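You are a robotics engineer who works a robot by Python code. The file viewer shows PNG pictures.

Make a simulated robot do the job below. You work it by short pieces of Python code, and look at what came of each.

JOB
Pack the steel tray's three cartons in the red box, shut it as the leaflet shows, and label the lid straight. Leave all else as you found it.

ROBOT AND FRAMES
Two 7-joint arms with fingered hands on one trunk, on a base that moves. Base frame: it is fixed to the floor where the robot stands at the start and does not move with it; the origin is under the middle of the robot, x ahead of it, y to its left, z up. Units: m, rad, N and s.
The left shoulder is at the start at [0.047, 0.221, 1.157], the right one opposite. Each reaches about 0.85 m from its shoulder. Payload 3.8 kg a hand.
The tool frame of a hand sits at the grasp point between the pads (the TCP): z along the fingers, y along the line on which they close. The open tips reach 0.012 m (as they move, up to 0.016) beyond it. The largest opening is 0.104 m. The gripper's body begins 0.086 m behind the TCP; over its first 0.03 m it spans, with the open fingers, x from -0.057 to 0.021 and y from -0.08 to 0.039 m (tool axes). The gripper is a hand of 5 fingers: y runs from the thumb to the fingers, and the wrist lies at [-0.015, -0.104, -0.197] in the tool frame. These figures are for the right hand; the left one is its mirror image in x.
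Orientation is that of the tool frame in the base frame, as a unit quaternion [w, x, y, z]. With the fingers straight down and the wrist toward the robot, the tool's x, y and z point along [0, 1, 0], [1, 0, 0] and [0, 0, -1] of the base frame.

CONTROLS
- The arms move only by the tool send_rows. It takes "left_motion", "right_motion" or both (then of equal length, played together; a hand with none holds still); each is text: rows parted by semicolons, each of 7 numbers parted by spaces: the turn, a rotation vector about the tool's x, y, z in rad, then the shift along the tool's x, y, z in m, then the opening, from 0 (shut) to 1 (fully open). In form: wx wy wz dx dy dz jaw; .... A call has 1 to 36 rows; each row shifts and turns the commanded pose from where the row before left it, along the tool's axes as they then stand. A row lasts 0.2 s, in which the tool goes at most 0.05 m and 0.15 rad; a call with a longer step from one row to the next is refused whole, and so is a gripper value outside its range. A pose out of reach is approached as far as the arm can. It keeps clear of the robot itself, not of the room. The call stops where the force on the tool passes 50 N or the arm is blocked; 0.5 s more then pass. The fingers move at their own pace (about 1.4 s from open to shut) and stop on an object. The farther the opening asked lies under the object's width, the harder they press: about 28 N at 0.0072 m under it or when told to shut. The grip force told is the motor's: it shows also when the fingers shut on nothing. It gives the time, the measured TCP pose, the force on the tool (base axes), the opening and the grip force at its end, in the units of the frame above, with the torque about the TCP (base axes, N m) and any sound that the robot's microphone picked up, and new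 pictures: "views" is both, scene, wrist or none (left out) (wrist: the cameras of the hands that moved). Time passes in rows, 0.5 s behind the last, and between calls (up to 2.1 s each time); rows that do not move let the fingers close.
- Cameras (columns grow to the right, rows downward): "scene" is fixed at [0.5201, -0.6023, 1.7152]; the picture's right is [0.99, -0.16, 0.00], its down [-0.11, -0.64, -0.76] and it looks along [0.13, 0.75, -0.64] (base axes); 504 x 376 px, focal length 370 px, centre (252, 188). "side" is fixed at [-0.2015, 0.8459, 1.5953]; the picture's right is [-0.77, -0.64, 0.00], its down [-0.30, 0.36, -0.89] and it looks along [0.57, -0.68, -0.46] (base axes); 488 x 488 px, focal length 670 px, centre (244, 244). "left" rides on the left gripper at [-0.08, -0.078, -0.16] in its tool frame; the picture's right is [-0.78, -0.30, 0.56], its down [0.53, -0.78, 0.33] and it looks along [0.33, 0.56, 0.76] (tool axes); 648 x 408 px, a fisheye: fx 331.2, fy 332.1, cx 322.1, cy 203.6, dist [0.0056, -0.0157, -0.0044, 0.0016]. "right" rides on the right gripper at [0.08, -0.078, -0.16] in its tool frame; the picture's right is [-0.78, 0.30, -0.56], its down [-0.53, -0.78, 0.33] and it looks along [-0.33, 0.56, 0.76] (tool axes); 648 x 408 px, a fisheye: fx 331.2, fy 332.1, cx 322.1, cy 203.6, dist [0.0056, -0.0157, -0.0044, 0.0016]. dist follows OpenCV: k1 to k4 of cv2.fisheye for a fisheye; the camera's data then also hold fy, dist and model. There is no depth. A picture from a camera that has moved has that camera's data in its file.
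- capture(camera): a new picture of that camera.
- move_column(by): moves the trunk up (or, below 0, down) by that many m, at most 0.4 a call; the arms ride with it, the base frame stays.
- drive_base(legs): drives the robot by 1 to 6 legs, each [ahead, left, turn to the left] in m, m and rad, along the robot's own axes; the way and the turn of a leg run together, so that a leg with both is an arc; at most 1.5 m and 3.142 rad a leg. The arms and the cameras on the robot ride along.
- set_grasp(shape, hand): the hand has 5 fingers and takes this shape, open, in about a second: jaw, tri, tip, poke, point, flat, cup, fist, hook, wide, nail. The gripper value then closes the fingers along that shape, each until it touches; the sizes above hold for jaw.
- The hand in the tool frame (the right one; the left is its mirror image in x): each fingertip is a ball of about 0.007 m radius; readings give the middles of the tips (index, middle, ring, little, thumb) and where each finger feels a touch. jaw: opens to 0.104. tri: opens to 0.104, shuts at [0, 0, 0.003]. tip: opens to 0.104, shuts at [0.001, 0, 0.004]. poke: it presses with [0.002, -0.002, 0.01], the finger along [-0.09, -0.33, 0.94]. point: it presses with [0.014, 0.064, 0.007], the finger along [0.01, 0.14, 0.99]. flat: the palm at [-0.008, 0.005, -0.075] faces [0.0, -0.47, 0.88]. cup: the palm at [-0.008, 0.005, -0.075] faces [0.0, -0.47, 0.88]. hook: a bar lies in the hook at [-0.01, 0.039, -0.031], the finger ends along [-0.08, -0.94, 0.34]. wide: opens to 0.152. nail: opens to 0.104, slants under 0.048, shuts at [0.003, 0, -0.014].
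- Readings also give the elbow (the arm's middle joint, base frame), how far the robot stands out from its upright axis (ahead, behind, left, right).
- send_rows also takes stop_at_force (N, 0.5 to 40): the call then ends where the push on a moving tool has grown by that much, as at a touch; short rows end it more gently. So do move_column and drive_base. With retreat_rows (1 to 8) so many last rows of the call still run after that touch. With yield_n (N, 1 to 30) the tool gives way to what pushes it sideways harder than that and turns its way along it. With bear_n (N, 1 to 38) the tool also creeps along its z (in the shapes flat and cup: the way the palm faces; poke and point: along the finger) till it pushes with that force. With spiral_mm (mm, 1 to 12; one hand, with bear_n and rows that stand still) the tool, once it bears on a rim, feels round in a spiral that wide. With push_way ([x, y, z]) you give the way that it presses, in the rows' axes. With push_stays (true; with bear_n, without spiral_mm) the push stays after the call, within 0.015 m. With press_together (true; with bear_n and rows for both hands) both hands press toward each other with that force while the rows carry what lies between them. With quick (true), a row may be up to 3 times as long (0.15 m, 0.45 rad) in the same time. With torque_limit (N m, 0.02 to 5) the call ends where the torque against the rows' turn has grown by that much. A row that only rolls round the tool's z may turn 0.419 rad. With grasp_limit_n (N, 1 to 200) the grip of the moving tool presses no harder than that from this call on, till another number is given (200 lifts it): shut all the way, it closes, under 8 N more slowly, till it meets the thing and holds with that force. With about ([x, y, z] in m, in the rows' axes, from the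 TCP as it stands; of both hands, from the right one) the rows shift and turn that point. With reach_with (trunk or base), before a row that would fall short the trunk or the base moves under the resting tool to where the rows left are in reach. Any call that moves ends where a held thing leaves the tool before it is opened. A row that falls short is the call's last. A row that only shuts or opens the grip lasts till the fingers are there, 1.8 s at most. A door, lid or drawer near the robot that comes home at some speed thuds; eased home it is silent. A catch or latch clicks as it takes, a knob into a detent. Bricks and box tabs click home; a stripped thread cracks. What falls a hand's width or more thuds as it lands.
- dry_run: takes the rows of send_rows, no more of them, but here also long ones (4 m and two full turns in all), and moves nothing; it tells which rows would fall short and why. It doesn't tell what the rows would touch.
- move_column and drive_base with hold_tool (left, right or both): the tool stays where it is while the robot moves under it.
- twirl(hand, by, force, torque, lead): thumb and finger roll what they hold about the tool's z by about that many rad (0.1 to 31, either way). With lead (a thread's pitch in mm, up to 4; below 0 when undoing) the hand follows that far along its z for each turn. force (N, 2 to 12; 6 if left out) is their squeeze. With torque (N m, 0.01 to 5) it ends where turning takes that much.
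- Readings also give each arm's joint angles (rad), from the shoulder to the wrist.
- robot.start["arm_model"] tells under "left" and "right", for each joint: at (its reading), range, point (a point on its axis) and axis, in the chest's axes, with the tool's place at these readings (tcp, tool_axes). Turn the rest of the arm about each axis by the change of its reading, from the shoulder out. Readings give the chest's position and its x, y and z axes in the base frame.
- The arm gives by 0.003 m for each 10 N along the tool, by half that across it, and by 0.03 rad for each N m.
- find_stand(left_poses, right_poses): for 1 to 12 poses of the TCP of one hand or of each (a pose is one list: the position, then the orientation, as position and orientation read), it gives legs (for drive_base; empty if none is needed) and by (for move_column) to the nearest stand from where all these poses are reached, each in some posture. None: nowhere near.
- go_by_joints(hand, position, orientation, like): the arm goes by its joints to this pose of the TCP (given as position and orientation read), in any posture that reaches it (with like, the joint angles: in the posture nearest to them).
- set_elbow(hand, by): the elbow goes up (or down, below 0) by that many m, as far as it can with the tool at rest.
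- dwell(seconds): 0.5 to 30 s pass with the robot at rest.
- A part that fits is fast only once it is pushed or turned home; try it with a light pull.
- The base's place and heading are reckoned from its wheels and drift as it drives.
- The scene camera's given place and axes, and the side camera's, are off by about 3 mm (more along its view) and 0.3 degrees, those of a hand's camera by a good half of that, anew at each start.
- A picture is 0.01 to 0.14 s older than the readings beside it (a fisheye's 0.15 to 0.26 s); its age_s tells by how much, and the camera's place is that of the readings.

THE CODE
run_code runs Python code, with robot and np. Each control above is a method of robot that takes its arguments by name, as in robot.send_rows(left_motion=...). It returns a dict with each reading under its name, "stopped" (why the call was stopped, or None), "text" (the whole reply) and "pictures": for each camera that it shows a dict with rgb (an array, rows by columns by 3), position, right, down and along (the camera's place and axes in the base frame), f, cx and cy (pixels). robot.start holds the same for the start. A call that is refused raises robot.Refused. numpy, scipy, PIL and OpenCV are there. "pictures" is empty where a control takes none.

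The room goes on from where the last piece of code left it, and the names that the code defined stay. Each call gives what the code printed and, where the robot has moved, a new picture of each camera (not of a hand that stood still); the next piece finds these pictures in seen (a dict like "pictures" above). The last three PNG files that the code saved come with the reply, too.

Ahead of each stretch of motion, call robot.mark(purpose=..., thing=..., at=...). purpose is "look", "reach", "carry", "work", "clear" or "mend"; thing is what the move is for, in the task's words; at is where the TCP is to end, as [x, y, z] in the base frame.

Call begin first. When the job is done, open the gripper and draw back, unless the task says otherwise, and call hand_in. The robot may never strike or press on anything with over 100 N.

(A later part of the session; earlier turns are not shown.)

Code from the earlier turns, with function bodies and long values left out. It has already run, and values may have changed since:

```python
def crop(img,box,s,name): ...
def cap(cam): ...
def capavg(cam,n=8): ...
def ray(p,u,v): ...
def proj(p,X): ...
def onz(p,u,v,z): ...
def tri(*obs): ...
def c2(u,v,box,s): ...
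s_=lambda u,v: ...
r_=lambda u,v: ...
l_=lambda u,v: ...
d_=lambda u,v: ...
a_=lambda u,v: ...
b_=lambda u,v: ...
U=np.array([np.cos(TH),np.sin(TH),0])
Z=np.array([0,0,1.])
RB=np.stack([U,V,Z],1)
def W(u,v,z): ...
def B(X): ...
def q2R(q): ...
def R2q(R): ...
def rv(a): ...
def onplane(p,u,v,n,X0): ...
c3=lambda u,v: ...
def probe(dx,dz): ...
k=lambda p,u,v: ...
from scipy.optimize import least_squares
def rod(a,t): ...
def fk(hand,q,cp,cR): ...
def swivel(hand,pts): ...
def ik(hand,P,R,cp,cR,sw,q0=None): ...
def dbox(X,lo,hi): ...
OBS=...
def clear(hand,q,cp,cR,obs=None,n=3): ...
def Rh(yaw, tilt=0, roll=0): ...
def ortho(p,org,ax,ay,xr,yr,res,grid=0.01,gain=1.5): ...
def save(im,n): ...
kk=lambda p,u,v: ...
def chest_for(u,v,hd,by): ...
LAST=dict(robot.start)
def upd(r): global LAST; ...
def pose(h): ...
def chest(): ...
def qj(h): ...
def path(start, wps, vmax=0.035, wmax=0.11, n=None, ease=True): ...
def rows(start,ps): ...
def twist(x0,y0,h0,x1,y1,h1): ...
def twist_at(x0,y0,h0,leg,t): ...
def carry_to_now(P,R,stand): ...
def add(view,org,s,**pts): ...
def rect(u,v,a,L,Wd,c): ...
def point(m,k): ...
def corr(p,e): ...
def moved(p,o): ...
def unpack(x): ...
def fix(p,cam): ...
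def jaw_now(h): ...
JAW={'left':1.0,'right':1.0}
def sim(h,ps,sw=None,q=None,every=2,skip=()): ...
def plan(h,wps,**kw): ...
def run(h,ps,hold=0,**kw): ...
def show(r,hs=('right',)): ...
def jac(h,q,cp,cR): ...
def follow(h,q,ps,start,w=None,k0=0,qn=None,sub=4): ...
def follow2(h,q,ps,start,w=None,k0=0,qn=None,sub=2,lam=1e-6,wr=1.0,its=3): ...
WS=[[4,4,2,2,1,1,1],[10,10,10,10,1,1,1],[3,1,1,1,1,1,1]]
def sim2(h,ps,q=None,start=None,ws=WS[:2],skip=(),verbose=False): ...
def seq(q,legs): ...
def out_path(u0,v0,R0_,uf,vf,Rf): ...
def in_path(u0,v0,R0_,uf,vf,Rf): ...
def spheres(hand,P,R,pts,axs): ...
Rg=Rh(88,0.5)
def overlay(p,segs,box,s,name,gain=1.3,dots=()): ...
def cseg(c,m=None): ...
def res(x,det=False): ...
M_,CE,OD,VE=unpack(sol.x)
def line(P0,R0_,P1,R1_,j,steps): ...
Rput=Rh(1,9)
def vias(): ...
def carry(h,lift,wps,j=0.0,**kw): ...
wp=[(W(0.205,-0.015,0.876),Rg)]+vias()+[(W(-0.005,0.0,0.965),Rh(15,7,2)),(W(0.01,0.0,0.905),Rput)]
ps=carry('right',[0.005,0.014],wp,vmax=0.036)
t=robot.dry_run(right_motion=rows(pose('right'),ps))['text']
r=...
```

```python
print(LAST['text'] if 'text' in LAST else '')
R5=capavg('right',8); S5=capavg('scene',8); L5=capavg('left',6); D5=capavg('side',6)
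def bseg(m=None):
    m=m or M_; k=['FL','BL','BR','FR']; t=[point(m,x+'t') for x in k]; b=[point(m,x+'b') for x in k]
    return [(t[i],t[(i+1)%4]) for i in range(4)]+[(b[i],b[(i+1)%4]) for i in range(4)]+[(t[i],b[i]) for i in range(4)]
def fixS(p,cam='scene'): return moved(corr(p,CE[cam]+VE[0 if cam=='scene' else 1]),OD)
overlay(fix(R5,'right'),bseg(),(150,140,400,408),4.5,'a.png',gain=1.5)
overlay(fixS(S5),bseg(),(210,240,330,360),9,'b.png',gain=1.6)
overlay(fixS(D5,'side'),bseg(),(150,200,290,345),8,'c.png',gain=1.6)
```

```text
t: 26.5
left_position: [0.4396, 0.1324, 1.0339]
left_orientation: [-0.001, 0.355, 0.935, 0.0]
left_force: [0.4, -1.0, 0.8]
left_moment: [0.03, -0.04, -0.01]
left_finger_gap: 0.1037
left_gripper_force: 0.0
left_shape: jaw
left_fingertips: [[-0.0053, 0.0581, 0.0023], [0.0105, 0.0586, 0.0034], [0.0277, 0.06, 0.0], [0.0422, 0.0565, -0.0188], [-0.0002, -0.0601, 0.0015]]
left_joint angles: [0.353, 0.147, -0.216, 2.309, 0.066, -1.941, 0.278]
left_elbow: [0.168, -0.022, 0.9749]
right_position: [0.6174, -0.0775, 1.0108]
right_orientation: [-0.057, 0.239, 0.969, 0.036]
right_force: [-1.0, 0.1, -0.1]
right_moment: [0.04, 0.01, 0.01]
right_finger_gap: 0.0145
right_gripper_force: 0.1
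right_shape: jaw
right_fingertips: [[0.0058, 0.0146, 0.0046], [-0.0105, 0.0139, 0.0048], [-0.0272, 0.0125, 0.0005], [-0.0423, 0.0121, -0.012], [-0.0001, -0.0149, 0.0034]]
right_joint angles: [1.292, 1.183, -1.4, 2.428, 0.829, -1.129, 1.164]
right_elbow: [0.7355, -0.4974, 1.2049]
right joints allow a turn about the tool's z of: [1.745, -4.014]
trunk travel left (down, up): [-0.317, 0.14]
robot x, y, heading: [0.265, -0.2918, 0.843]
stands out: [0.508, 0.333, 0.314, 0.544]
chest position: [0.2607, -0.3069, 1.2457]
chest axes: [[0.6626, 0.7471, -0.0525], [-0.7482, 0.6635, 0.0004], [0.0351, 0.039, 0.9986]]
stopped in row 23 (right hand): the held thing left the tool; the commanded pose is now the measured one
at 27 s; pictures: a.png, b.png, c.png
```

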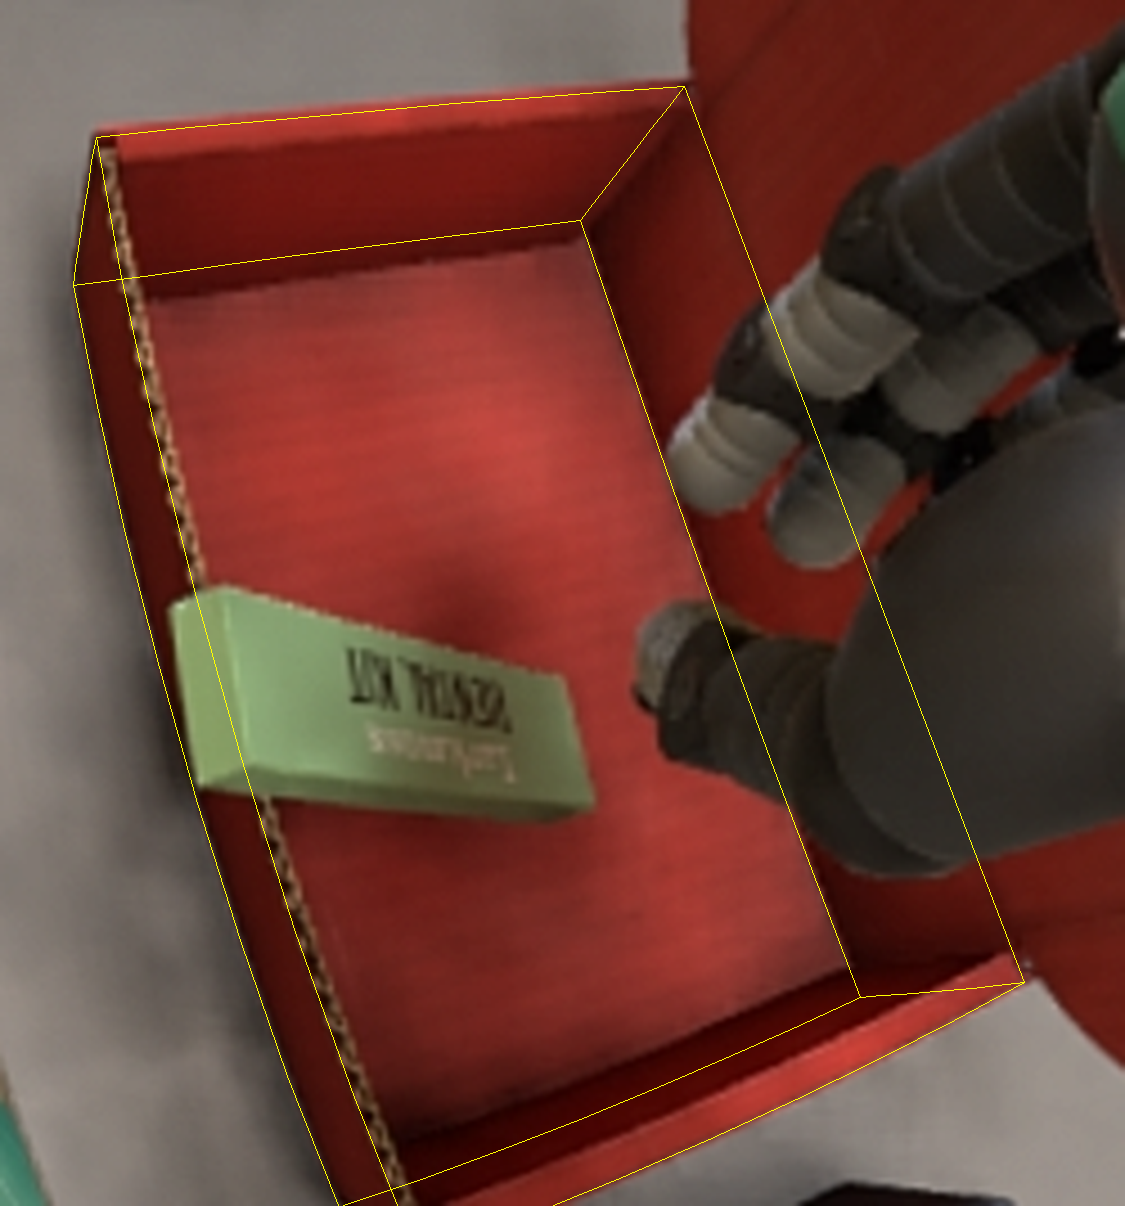

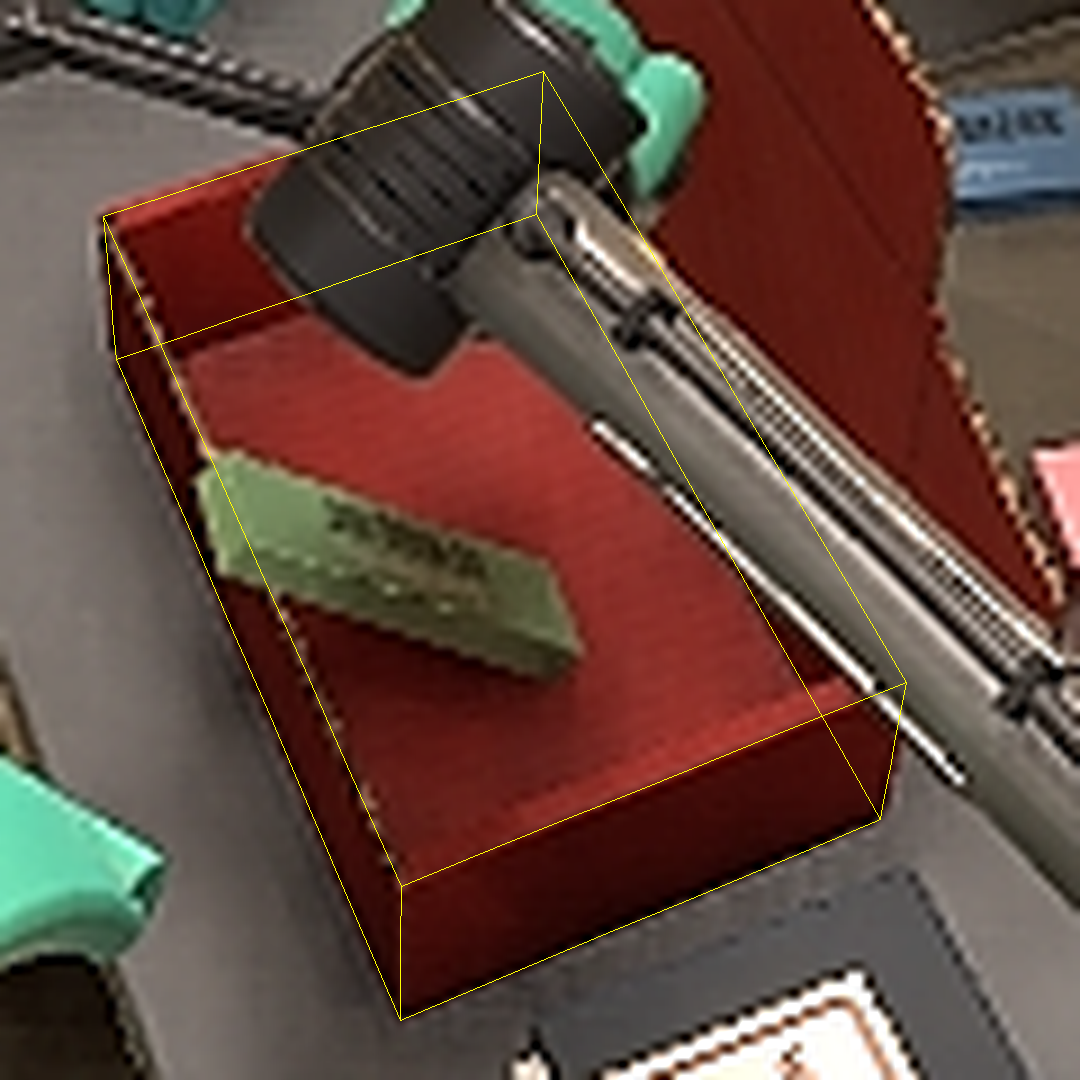

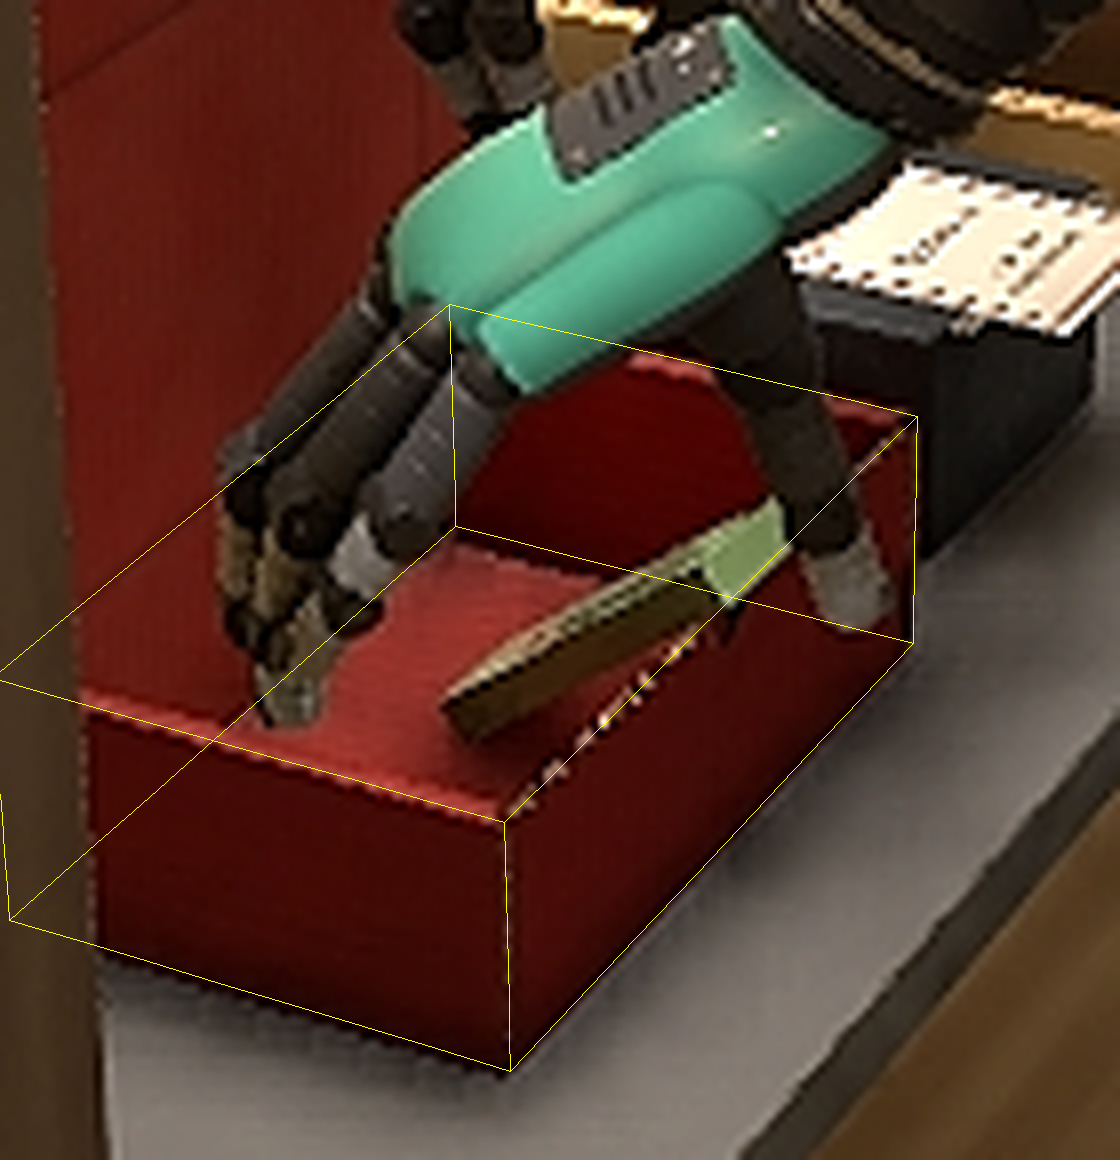

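```python
cr,cs,cd=fix(R5,'right'),fixS(S5),fixS(D5,'side')
ob=[(cr,(150,140),4.5,{(-1,1,1):(228,587),(-1,-1,1):(246,762),(1,1,1):(563,677),(1,-1,1):(596,805),(-1,1,-1):(171,606),(-1,-1,-1):(197,786),(1,-1,-1):(543,822)}),
(cs,(210,240),9,{(-1,1,-1):(197,478),(-1,1,1):(228,450),(-1,-1,-1):(218,575),(1,1,1):(553,568),(1,-1,1):(582,655),(1,-1,-1):(545,682)}),
(cd,(150,200),8,{(-1,1,1):(697,560),(-1,1,-1):(728,605),(-1,-1,1):(778,497),(1,1,1):(440,705),(1,1,-1):(467,745)})]
def gpt(x,s): return W(*x[:3])+RB@rv(x[3:6])@(np.array(s)*[0.1256,0.0344,x[6]]/2)
f=lambda x:np.ravel([proj(c,gpt(x,s))-c2(*uv,o,sc) for c,o,sc,d in ob for s,uv in d.items()])
s=least_squares(f,[-0.03,-0.02,0.87,0,0.6,-0.4,0.014],loss='soft_l1',x_scale=0.01); GX=s.x; print(GX,np.abs(f(GX)).max()); print(rv(GX[3:6]))
import itertools
for sg in itertools.product((-1,1),repeat=3): print(sg,B(gpt(GX,sg)))
```

```text
[-0.0354 -0.0144  0.8709 -0.035   0.7204 -0.1963  0.0137] 1.8264949108652218
[[ 0.734   0.1665  0.6584]
 [-0.1905  0.981  -0.0357]
 [-0.6519 -0.0993  0.7518]]
(-1, -1, -1) [-0.0888 -0.0191  0.9084]
(-1, -1, 1) [-0.0798 -0.0196  0.9187]
(-1, 1, -1) [-0.0831  0.0147  0.905 ]
(-1, 1, 1) [-0.0741  0.0142  0.9153]
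(1, -1, -1) [ 0.0034 -0.043   0.8265]
(1, -1, 1) [ 0.0124 -0.0435  0.8368]
(1, 1, -1) [ 0.0091 -0.0093  0.8231]
(1, 1, 1) [ 0.0181 -0.0098  0.8334]
at 27 s; pictures: none, as the robot has not moved
```

```python
HELD=None
GC=W(*GX[:3]); robot.mark(purpose='mend',thing='green carton',at=GC.tolist())
r=show(robot.set_grasp(shape='tri',hand='right')); JAW['right']=1.0; print(r['right_fingertips'])
Rgr=Rh(77,-3,13)
Pg=GC-Rgr@np.array([0,0,0.0028])
print('carton axes in tool',(Rgr.T@RB@rv(GX[3:6])).round(2))
ps=plan('right',[(Pg+Z*0.075+U*0.005,Rh(72,-2,11),0.6),(Pg-Rgr[:,2]*0.032,Rgr,0.52)]); sim2('right',ps)
print(robot.dry_run(right_motion=rows(pose('right'),ps))['text'])
sim2('right',ps+[(Pg,Rgr,0.5)])
```

```text
t 27.7 stopped None
right B [-0.0278 -0.0203  1.0113] F [-0.7  0.1  0.3] gap 0.1021 grip 0.2 sw 85 elbow [-0.011 -0.456  1.205] q [ 1.29  1.18 -1.4   2.43  0.83 -1.13  1.16]
   clear [(0.028, 'flap2', 'fing'), (0.028, 'lid', 'palm'), (0.033, 'flap', 'fing')]
[[0.009, 0.0586, 0.0031], [-0.0091, 0.0564, 0.0057], [-0.0251, -0.0084, -0.0532], [-0.0358, -0.009, -0.058], [-0.0007, -0.057, 0.0019]]
carton axes in tool [[-0.89  0.05 -0.46]
 [ 0.01  1.    0.07]
 [ 0.46  0.06 -0.88]]
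  sim right sw 85 85 90 90 q2max 1.19 q4 2.07 2.41 q6 -1.08 miss 0.0 [(0.006, 'lid', 'wrist', 6), (0.017, 'flap', 'palm', 6), (0.017, 'flap2', 'palm', 6)]
  sim right sw 85 85 88 88 q2max 1.19 q4 2.07 2.41 q6 -1.08 miss 0.0 [(0.006, 'lid', 'wrist', 6), (0.017, 'flap', 'palm', 6), (0.017, 'flap2', 'palm', 6)]
every row is in reach
right fingertips at the last pose, as now bent (base frame): [[0.606, -0.014, 0.9], [0.624, -0.015, 0.895], [0.653, -0.077, 0.95], [0.665, -0.078, 0.953], [0.616, -0.13, 0.905]]
  sim right sw 85 85 91 91 q2max 1.19 q4 2.03 2.41 q6 -1.08 miss 0.0 [(0.006, 'lid', 'wrist', 6), (0.017, 'flap', 'palm', 6), (0.017, 'flap2', 'palm', 6)]
  sim right sw 85 85 89 89 q2max 1.19 q4 2.03 2.41 q6 -1.08 miss 0.0 [(0.006, 'lid', 'wrist', 6), (0.017, 'flap', 'palm', 6), (0.017, 'flap2', 'palm', 6)]
at 28 s; pictures: scene, right, side
```

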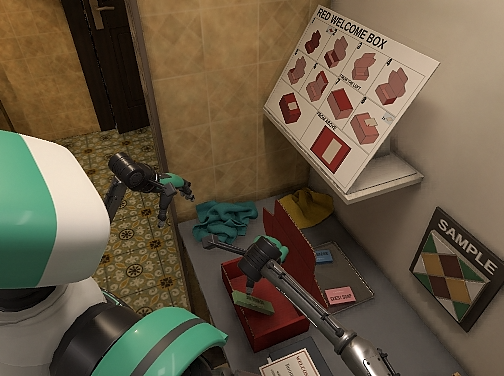

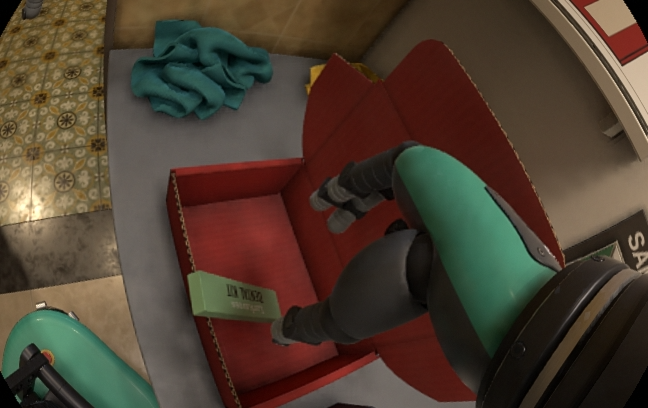

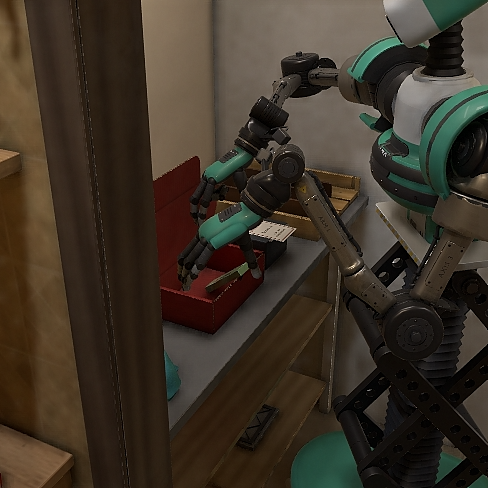

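```python
Rgr=Rh(77,-2,12); Pg=GC-Rgr@np.array([0,0,0.004])
ps=plan('right',[(Pg+Z*0.06,Rh(74,-1,10),0.58),(Pg+Z*0.02,Rgr,0.52),(Pg,Rgr,0.52)],vmax=0.028); sim2('right',ps)
r=run('right',ps); print(r['right_fingertips'])
R6=capavg('right',4); P,R=pose('right')
gs=[(gpt(GX,a),gpt(GX,b)) for a,b in itertools.combinations(itertools.product((-1,1),repeat=3),2) if sum(x!=y for x,y in zip(a,b))==1]
overlay(fix(R6,'right'),gs,(130,90,430,380),3.6,'a.png',dots=[P+R@np.array(t) for t in LAST['right_fingertips']])
print([ (rv(GX[3:6]).T@(B(P+R@np.array(t))-GX[:3])).round(4) for t in LAST['right_fingertips']])
```

```text
sim right sw 85 85 91 91 q2max 1.19 q4 2.05 2.4 q6 -1.06 miss 0.0 [(0.017, 'lid', 'wrist', 6), (0.026, 'flap', 'palm', 5), (0.026, 'flap2', 'palm', 5)]
  sim right sw 85 85 89 89 q2max 1.19 q4 2.05 2.4 q6 -1.06 miss 0.0 [(0.017, 'lid', 'wrist', 6), (0.026, 'flap', 'palm', 5), (0.026, 'flap2', 'palm', 5)]
t 29.8 stopped None
  | right joints allow a turn about the tool's z of: [2.618, -3.142]
right B [-0.0364 -0.0145  0.8732] F [ 0.3  0.1 -0.5] gap 0.0542 grip 0.1 sw 89 elbow [-0.011 -0.436  1.166] q [ 1.13  1.09 -1.57  2.05  1.15 -0.65  0.36]
   clear [(0.017, 'lid', 'wrist'), (0.025, 'flap', 'palm'), (0.025, 'flap2', 'wrist')]
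   err [-0.0019 -0.     -0.0016] [-0.001  0.003 -0.005]
[[0.0084, 0.0335, 0.0041], [-0.0089, 0.0337, 0.004], [-0.0244, -0.0085, -0.0558], [-0.0363, -0.0075, -0.0624], [0.0006, -0.0352, 0.0025]]
[array([-0.0074,  0.0336, -0.0035]), array([0.0077, 0.033 , 0.0048]), array([-0.0075, -0.0143,  0.0607]), array([-0.0002, -0.0144,  0.0723]), array([-0.0018, -0.0353, -0.0046])]
at 30 s; pictures: scene, right, side, a.png
```

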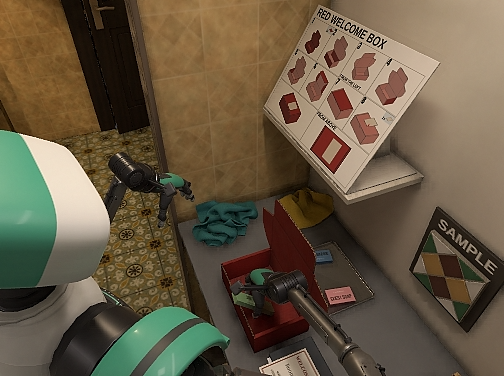

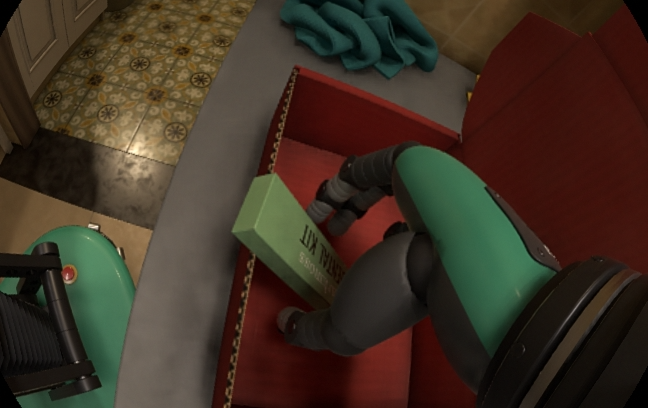

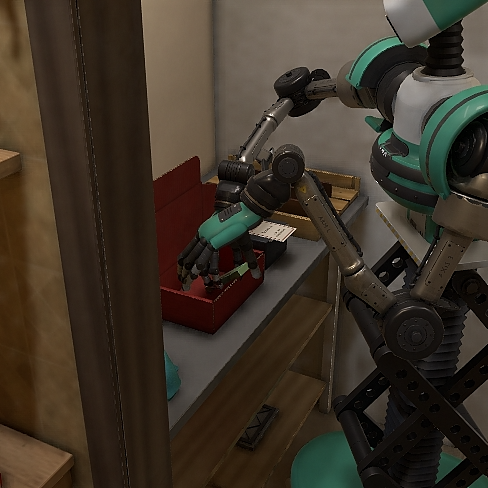

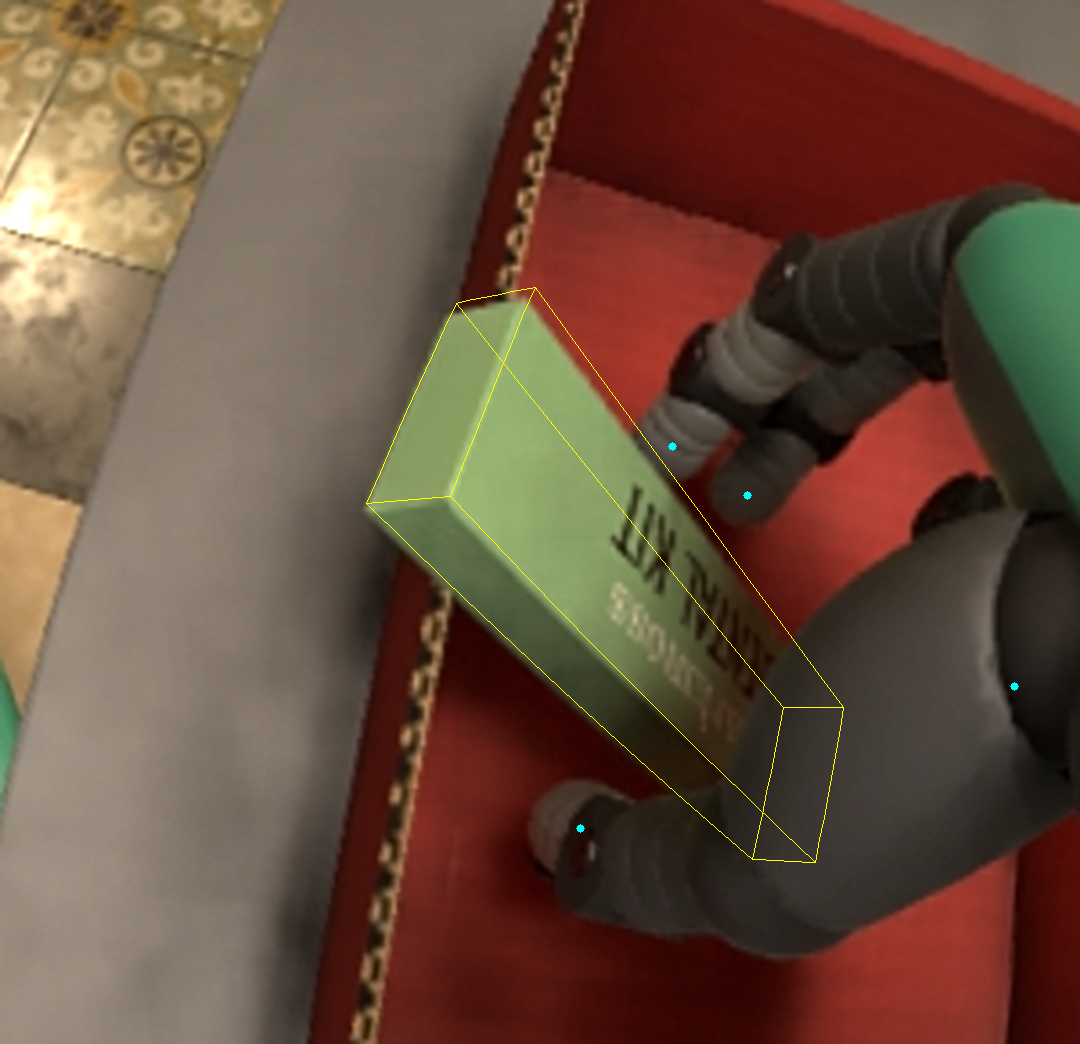

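```python
r=robot.send_rows(right_motion='0 0 0 0 0 -0.0005 0',grasp_limit_n=8); JAW['right']=0.0; show(r); print(r['right_fingertips'])
R7=capavg('right',4); P,R=pose('right')
overlay(fix(R7,'right'),gs,(130,90,430,380),3.6,'a.png',dots=[P+R@np.array(t) for t in LAST['right_fingertips']])
```

```text
t 31.5 stopped None
  | right joints allow a turn about the tool's z of: [2.618, -3.142]
right B [-0.0361 -0.0151  0.8743] F [-0.   0.3 -0.2] gap 0.0303 grip 8.0 sw 89 elbow [-0.01  -0.437  1.169] q [ 1.13  1.09 -1.57  2.05  1.15 -0.65  0.37]
   clear [(0.017, 'lid', 'wrist'), (0.025, 'flap', 'palm'), (0.025, 'flap2', 'wrist')]
    {'right_touch': [[0.0075, 0.0163, 0.0025], [-0.0088, 0.0156, 0.0036], None, None, [0.0012, -0.0172, 0.0024]]}
[[0.0073, 0.0209, 0.0043], [-0.008, 0.0219, 0.0039], [-0.0253, -0.007, -0.0596], [-0.0358, -0.0068, -0.0657], [0.0003, -0.0237, 0.0024]]
at 31 s; pictures: scene, right, side, a.png
```

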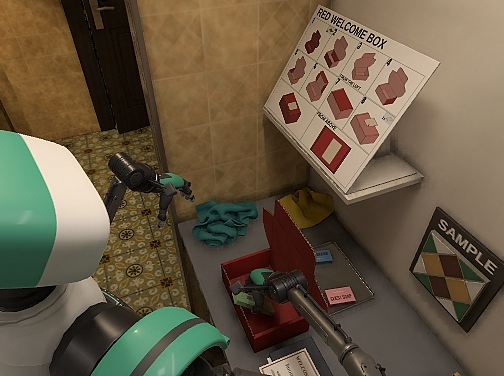

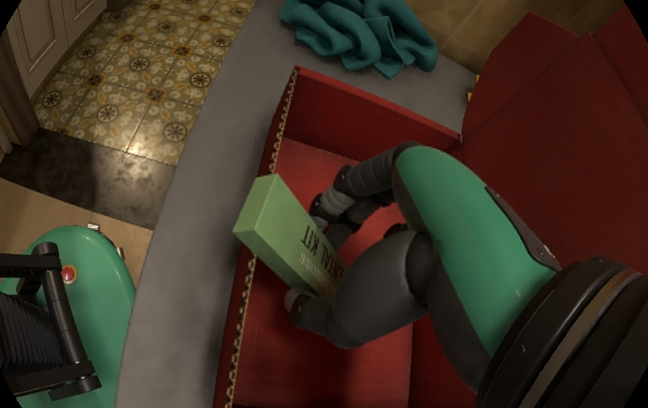

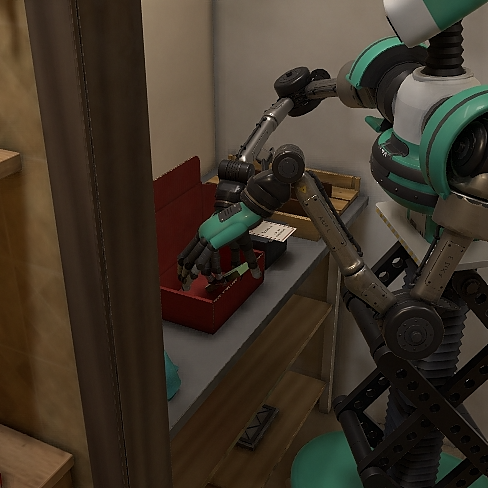

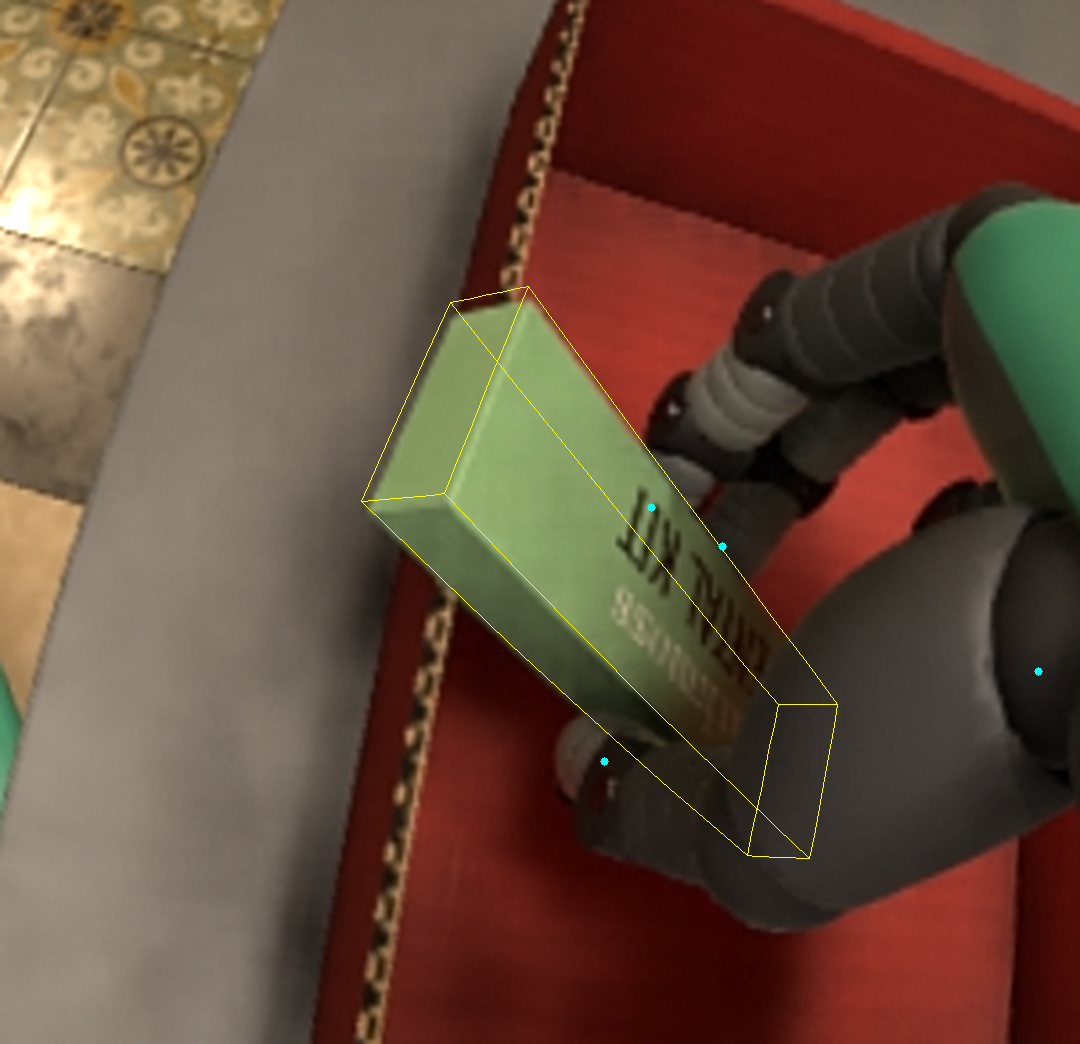

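```python
P,R=pose('right'); Rc0=RB@rv(GX[3:6]); Tc=R.T@Rc0; tc=R.T@(GC-P)
def cpose(u,v,z,yaw,pitch,lean):
    Rc=RB@rv([0,0,np.radians(yaw)])@rv([0,np.radians(pitch),0])@rv([np.radians(lean),0,0]); Rt=Rc@Tc.T; return W(u,v,z)-Rt@tc,Rt
wp=[cpose(-0.028,-0.012,0.886,-22,41,-5),cpose(-0.008,-0.005,0.886,-50,30,0),cpose(0.014,0,0.87,-80,10,10),cpose(0.028,0.002,0.848,-90,0,14)]
ps=plan('right',[(a,b,0) for a,b in wp],vmax=0.02,wmax=0.11); print(len(ps)); qe=sim2('right',ps); print(qe)
for (p,r,j),q in zip(ps,follow2('right',qj('right'),ps,pose('right'),w=WS[0])):
    cs_=B(np.array([p+r@(tc+Tc@(np.array(s)*[0.0628,0.0172,0.007])) for s in itertools.product((-1,1),repeat=3)]))
    print(B(p).round(3),'u',cs_[:,0].min().round(3),cs_[:,0].max().round(3),'z',cs_[:,2].min().round(3),cs_[:4,2].min().round(3),q.round(2),clear('right',q,*chest(),n=2))
print(robot.dry_run(right_motion=rows(pose('right'),ps))['text'])
```

```text
17
  sim right sw 89 72 89 74 q2max 1.12 q4 1.48 2.22 q6 -2.01 miss 0.021 [(0.005, 'lid', 'fing', 16), (0.007, 'front', 'flange', 16), (0.014, 'flap', 'fing', 7)]
  sim right sw 89 73 89 73 q2max 1.12 q4 1.48 2.22 q6 -2.01 miss 0.021 [(0.005, 'lid', 'fing', 16), (0.007, 'front', 'flange', 16), (0.014, 'flap', 'fing', 7)]
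[ 1.0432  0.2514 -1.6485  1.4792  0.2323 -2.0071  1.7257]
[-0.033 -0.014  0.882] u -0.086 0.022 z 0.831 0.913 [ 1.13  1.11 -1.56  2.09  1.07 -0.66  0.49] [(0.024, 'flap', 'palm'), (0.024, 'flap2', 'palm')]
[-0.029 -0.013  0.889] u -0.082 0.026 z 0.838 0.921 [ 1.12  1.12 -1.55  2.13  0.94 -0.67  0.69] [(0.019, 'flap', 'palm'), (0.019, 'flap2', 'palm')]
[-0.025 -0.011  0.889] u -0.077 0.03 z 0.839 0.92 [ 1.11  1.12 -1.55  2.15  0.79 -0.72  0.88] [(0.016, 'flap', 'palm'), (0.016, 'flap2', 'palm')]
[-0.021 -0.009  0.889] u -0.073 0.034 z 0.84 0.919 [ 1.09  1.1  -1.54  2.18  0.64 -0.81  1.07] [(0.015, 'flap', 'palm'), (0.015, 'flap2', 'palm')]
[-0.017 -0.008  0.889] u -0.069 0.037 z 0.843 0.917 [ 1.08  1.07 -1.55  2.21  0.51 -0.93  1.22] [(0.016, 'flap', 'palm'), (0.016, 'flap2', 'palm')]
[-0.014 -0.006  0.889] u -0.065 0.04 z 0.845 0.914 [ 1.07  1.02 -1.55  2.22  0.41 -1.06  1.34] [(0.016, 'flap', 'fing'), (0.016, 'flap2', 'fing')]
[-0.011 -0.005  0.889] u -0.06 0.042 z 0.848 0.912 [ 1.06  0.97 -1.56  2.22  0.34 -1.2   1.44] [(0.015, 'flap', 'fing'), (0.015, 'flap2', 'fing')]
[-0.007 -0.004  0.889] u -0.054 0.043 z 0.85 0.909 [ 1.06  0.9  -1.56  2.21  0.28 -1.33  1.51] [(0.014, 'flap', 'fing'), (0.014, 'flap2', 'fing')]
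[-0.004 -0.003  0.888] u -0.048 0.044 z 0.851 0.905 [ 1.05  0.83 -1.57  2.18  0.25 -1.47  1.57] [(0.014, 'flap', 'fing'), (0.014, 'flap2', 'fing')]
[-0.001 -0.002  0.886] u -0.042 0.043 z 0.851 0.899 [ 1.05  0.75 -1.58  2.13  0.22 -1.61  1.62] [(0.014, 'flap', 'fing'), (0.014, 'flap2', 'fing')]
[ 0.002 -0.001  0.883] u -0.035 0.043 z 0.851 0.893 [ 1.05  0.67 -1.58  2.07  0.21 -1.73  1.66] [(0.015, 'flap', 'fing'), (0.015, 'flap2', 'fing')]
[0.005 0.    0.88 ] u -0.028 0.042 z 0.851 0.886 [ 1.04  0.59 -1.59  1.99  0.2  -1.84  1.69] [(0.015, 'flap', 'fing'), (0.015, 'flap2', 'fing')]
[0.009 0.001 0.876] u -0.021 0.042 z 0.85 0.878 [ 1.04  0.51 -1.6   1.9   0.19 -1.93  1.71] [(0.016, 'flap', 'fing'), (0.016, 'flap2', 'fing')]
[0.013 0.002 0.871] u -0.013 0.043 z 0.849 0.869 [ 1.04  0.44 -1.6   1.8   0.19 -2.01  1.72] [(0.015, 'flap', 'fing'), (0.015, 'flap2', 'fing')]
[0.019 0.003 0.863] u -0.003 0.044 z 0.845 0.856 [ 1.03  0.36 -1.61  1.67  0.2  -2.01  1.72] [(0.013, 'lid', 'fing'), (0.016, 'flap', 'fing')]
[0.024 0.004 0.854] u 0.005 0.046 z 0.84 0.844 [ 1.04  0.29 -1.63  1.55  0.21 -2.01  1.72] [(0.008, 'lid', 'fing'), (0.014, 'front', 'flange')]
[0.026 0.005 0.85 ] u 0.01 0.046 z 0.837 0.837 [ 1.04  0.25 -1.65  1.48  0.23 -2.01  1.73] [(0.005, 'lid', 'fing'), (0.007, 'front', 'flange')]
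every row is in reach
right fingertips at the last pose, as now bent (base frame): [[0.686, -0.029, 0.85], [0.688, -0.044, 0.858], [0.637, -0.04, 0.908], [0.635, -0.047, 0.919], [0.645, -0.046, 0.84]]
at 31 s; pictures: scene, side
```

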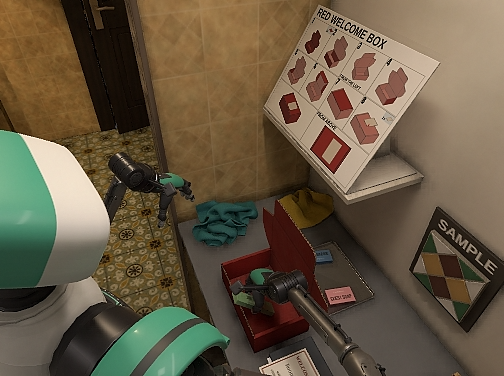

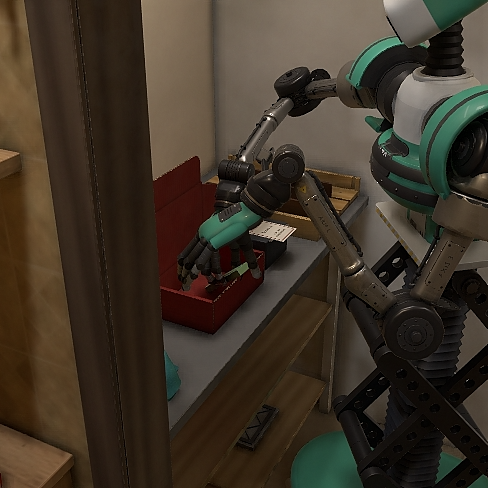

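```python
wp=[cpose(-0.028,-0.012,0.886,-22,41,-5),cpose(-0.008,-0.005,0.886,-50,33,0),cpose(0.014,0,0.872,-80,20,9),cpose(0.027,0.002,0.853,-90,14,13)]
ps=plan('right',[(a,b,0) for a,b in wp],vmax=0.02,wmax=0.12); qe=sim2('right',ps)
Pe,Re=cpose(0.028,0.002,0.841,-90,14,13); print([B(Pe+Re@np.array(t)).round(4) for t in LAST['right_fingertips']])
r=run('right',ps); print(r['right_fingertips'])
```

```text
sim right sw 89 72 89 72 q2max 1.13 q4 1.69 2.22 q6 -2.01 miss 0.003 [(0.004, 'lid', 'fing', 14), (0.012, 'flap', 'fing', 7), (0.012, 'flap2', 'fing', 7)]
  sim right sw 89 73 89 73 q2max 1.13 q4 1.69 2.22 q6 -2.01 miss 0.002 [(0.004, 'lid', 'fing', 14), (0.012, 'flap', 'fing', 7), (0.012, 'flap2', 'fing', 7)]
[array([0.0486, 0.0083, 0.844 ]), array([ 0.0471, -0.0064,  0.8482]), array([-0.0002, -0.0041,  0.9022]), array([-0.0033, -0.0126,  0.9103]), array([0.0046, 0.0057, 0.834 ])]
t 35.0 stopped None
  | right joints allow a turn about the tool's z of: [1.047, -4.712]
right B [0.0265 0.0057 0.8553] F [-0.2  0.3 -0.8] gap 0.03 grip 7.7 sw 78 elbow [-0.025 -0.248  1.098] q [ 1.1   0.39 -1.68  1.69  0.29 -2.    1.96]
   clear [(0.003, 'lid', 'fing'), (0.013, 'flap', 'fing'), (0.013, 'flap2', 'fing')]
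    {'right_touch': [[0.0081, 0.0167, 0.0023], [-0.0092, 0.0159, 0.0043], None, None, [0.0013, -0.0183, 0.0028]]}
   err [ 0.001   0.0015 -0.0001] [ 0.004 -0.005  0.005]
[[0.0073, 0.0209, 0.0043], [-0.008, 0.0219, 0.0039], [-0.0252, -0.0051, -0.0649], [-0.0371, -0.0058, -0.0703], [0.0003, -0.0237, 0.0024]]
at 35 s; pictures: scene, right, side
```

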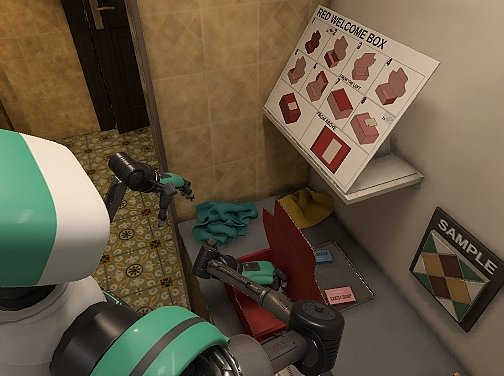

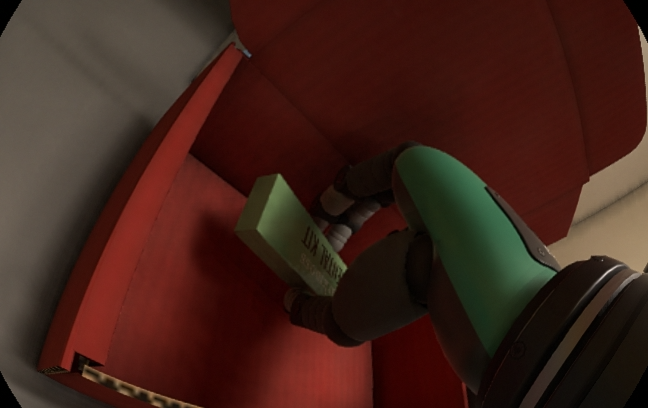

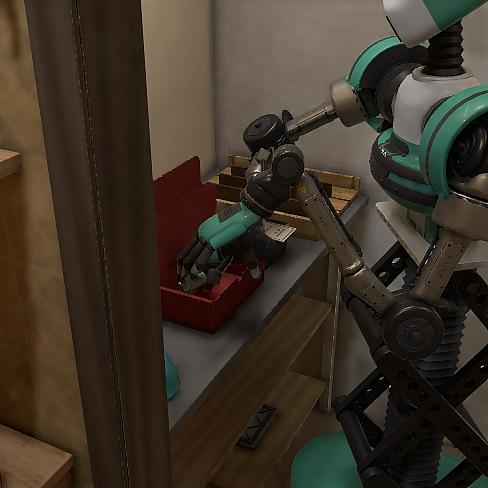

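```python
P,R=pose('right'); r=run('right',line(P,R,P+U*0.001-Z*0.0115,R,0,[4,3,2.5,2]),stop_at_force=3.5)
r=robot.send_rows(right_motion='0 0 0 0 0 0 0.41'); JAW['right']=0.41; show(r); print(r['right_fingertips'])
```

```text
t 36.3 stopped None
  | right joints allow a turn about the tool's z of: [1.047, -4.712]
right B [0.0279 0.006  0.8433] F [0.3 0.3 1. ] gap 0.0298 grip 7.9 sw 77 elbow [-0.026 -0.248  1.093] q [ 1.08  0.39 -1.69  1.66  0.28 -1.97  1.96]
   clear [(0.002, 'lid', 'fing'), (0.014, 'flap', 'fing'), (0.014, 'flap2', 'fing')]
    {'right_touch': [[0.0089, 0.0145, 0.0029], [-0.0089, 0.0165, 0.0028], None, None, [0.0001, -0.0175, 0.0034]]}
   err [ 0.0004  0.0003 -0.0005] [-0.003  0.003  0.002]
t 37.8 stopped None
  | right joints allow a turn about the tool's z of: [1.047, -4.712]
right B [0.0285 0.0045 0.8449] F [-0.4 -0.   3.6] gap 0.0439 grip 0.1 sw 77 elbow [-0.026 -0.249  1.095] q [ 1.08  0.39 -1.69  1.66  0.28 -1.97  1.96]
   clear [(0.002, 'lid', 'fing'), (0.014, 'flap', 'fing'), (0.014, 'flap2', 'fing')]
    {'right_mean force': [-0.22, -0.19, 0.97], 'right_touch': [None, [-0.0075, 0.0603, -0.0319], None, None, [0.0028, -0.0334, 0.0117]]}
[[0.0089, 0.0275, 0.0038], [-0.0088, 0.0294, 0.0039], [-0.0249, -0.0056, -0.0578], [-0.0373, -0.0088, -0.0632], [-0.0008, -0.0291, 0.0022]]
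at 38 s; pictures: scene, right, side
```

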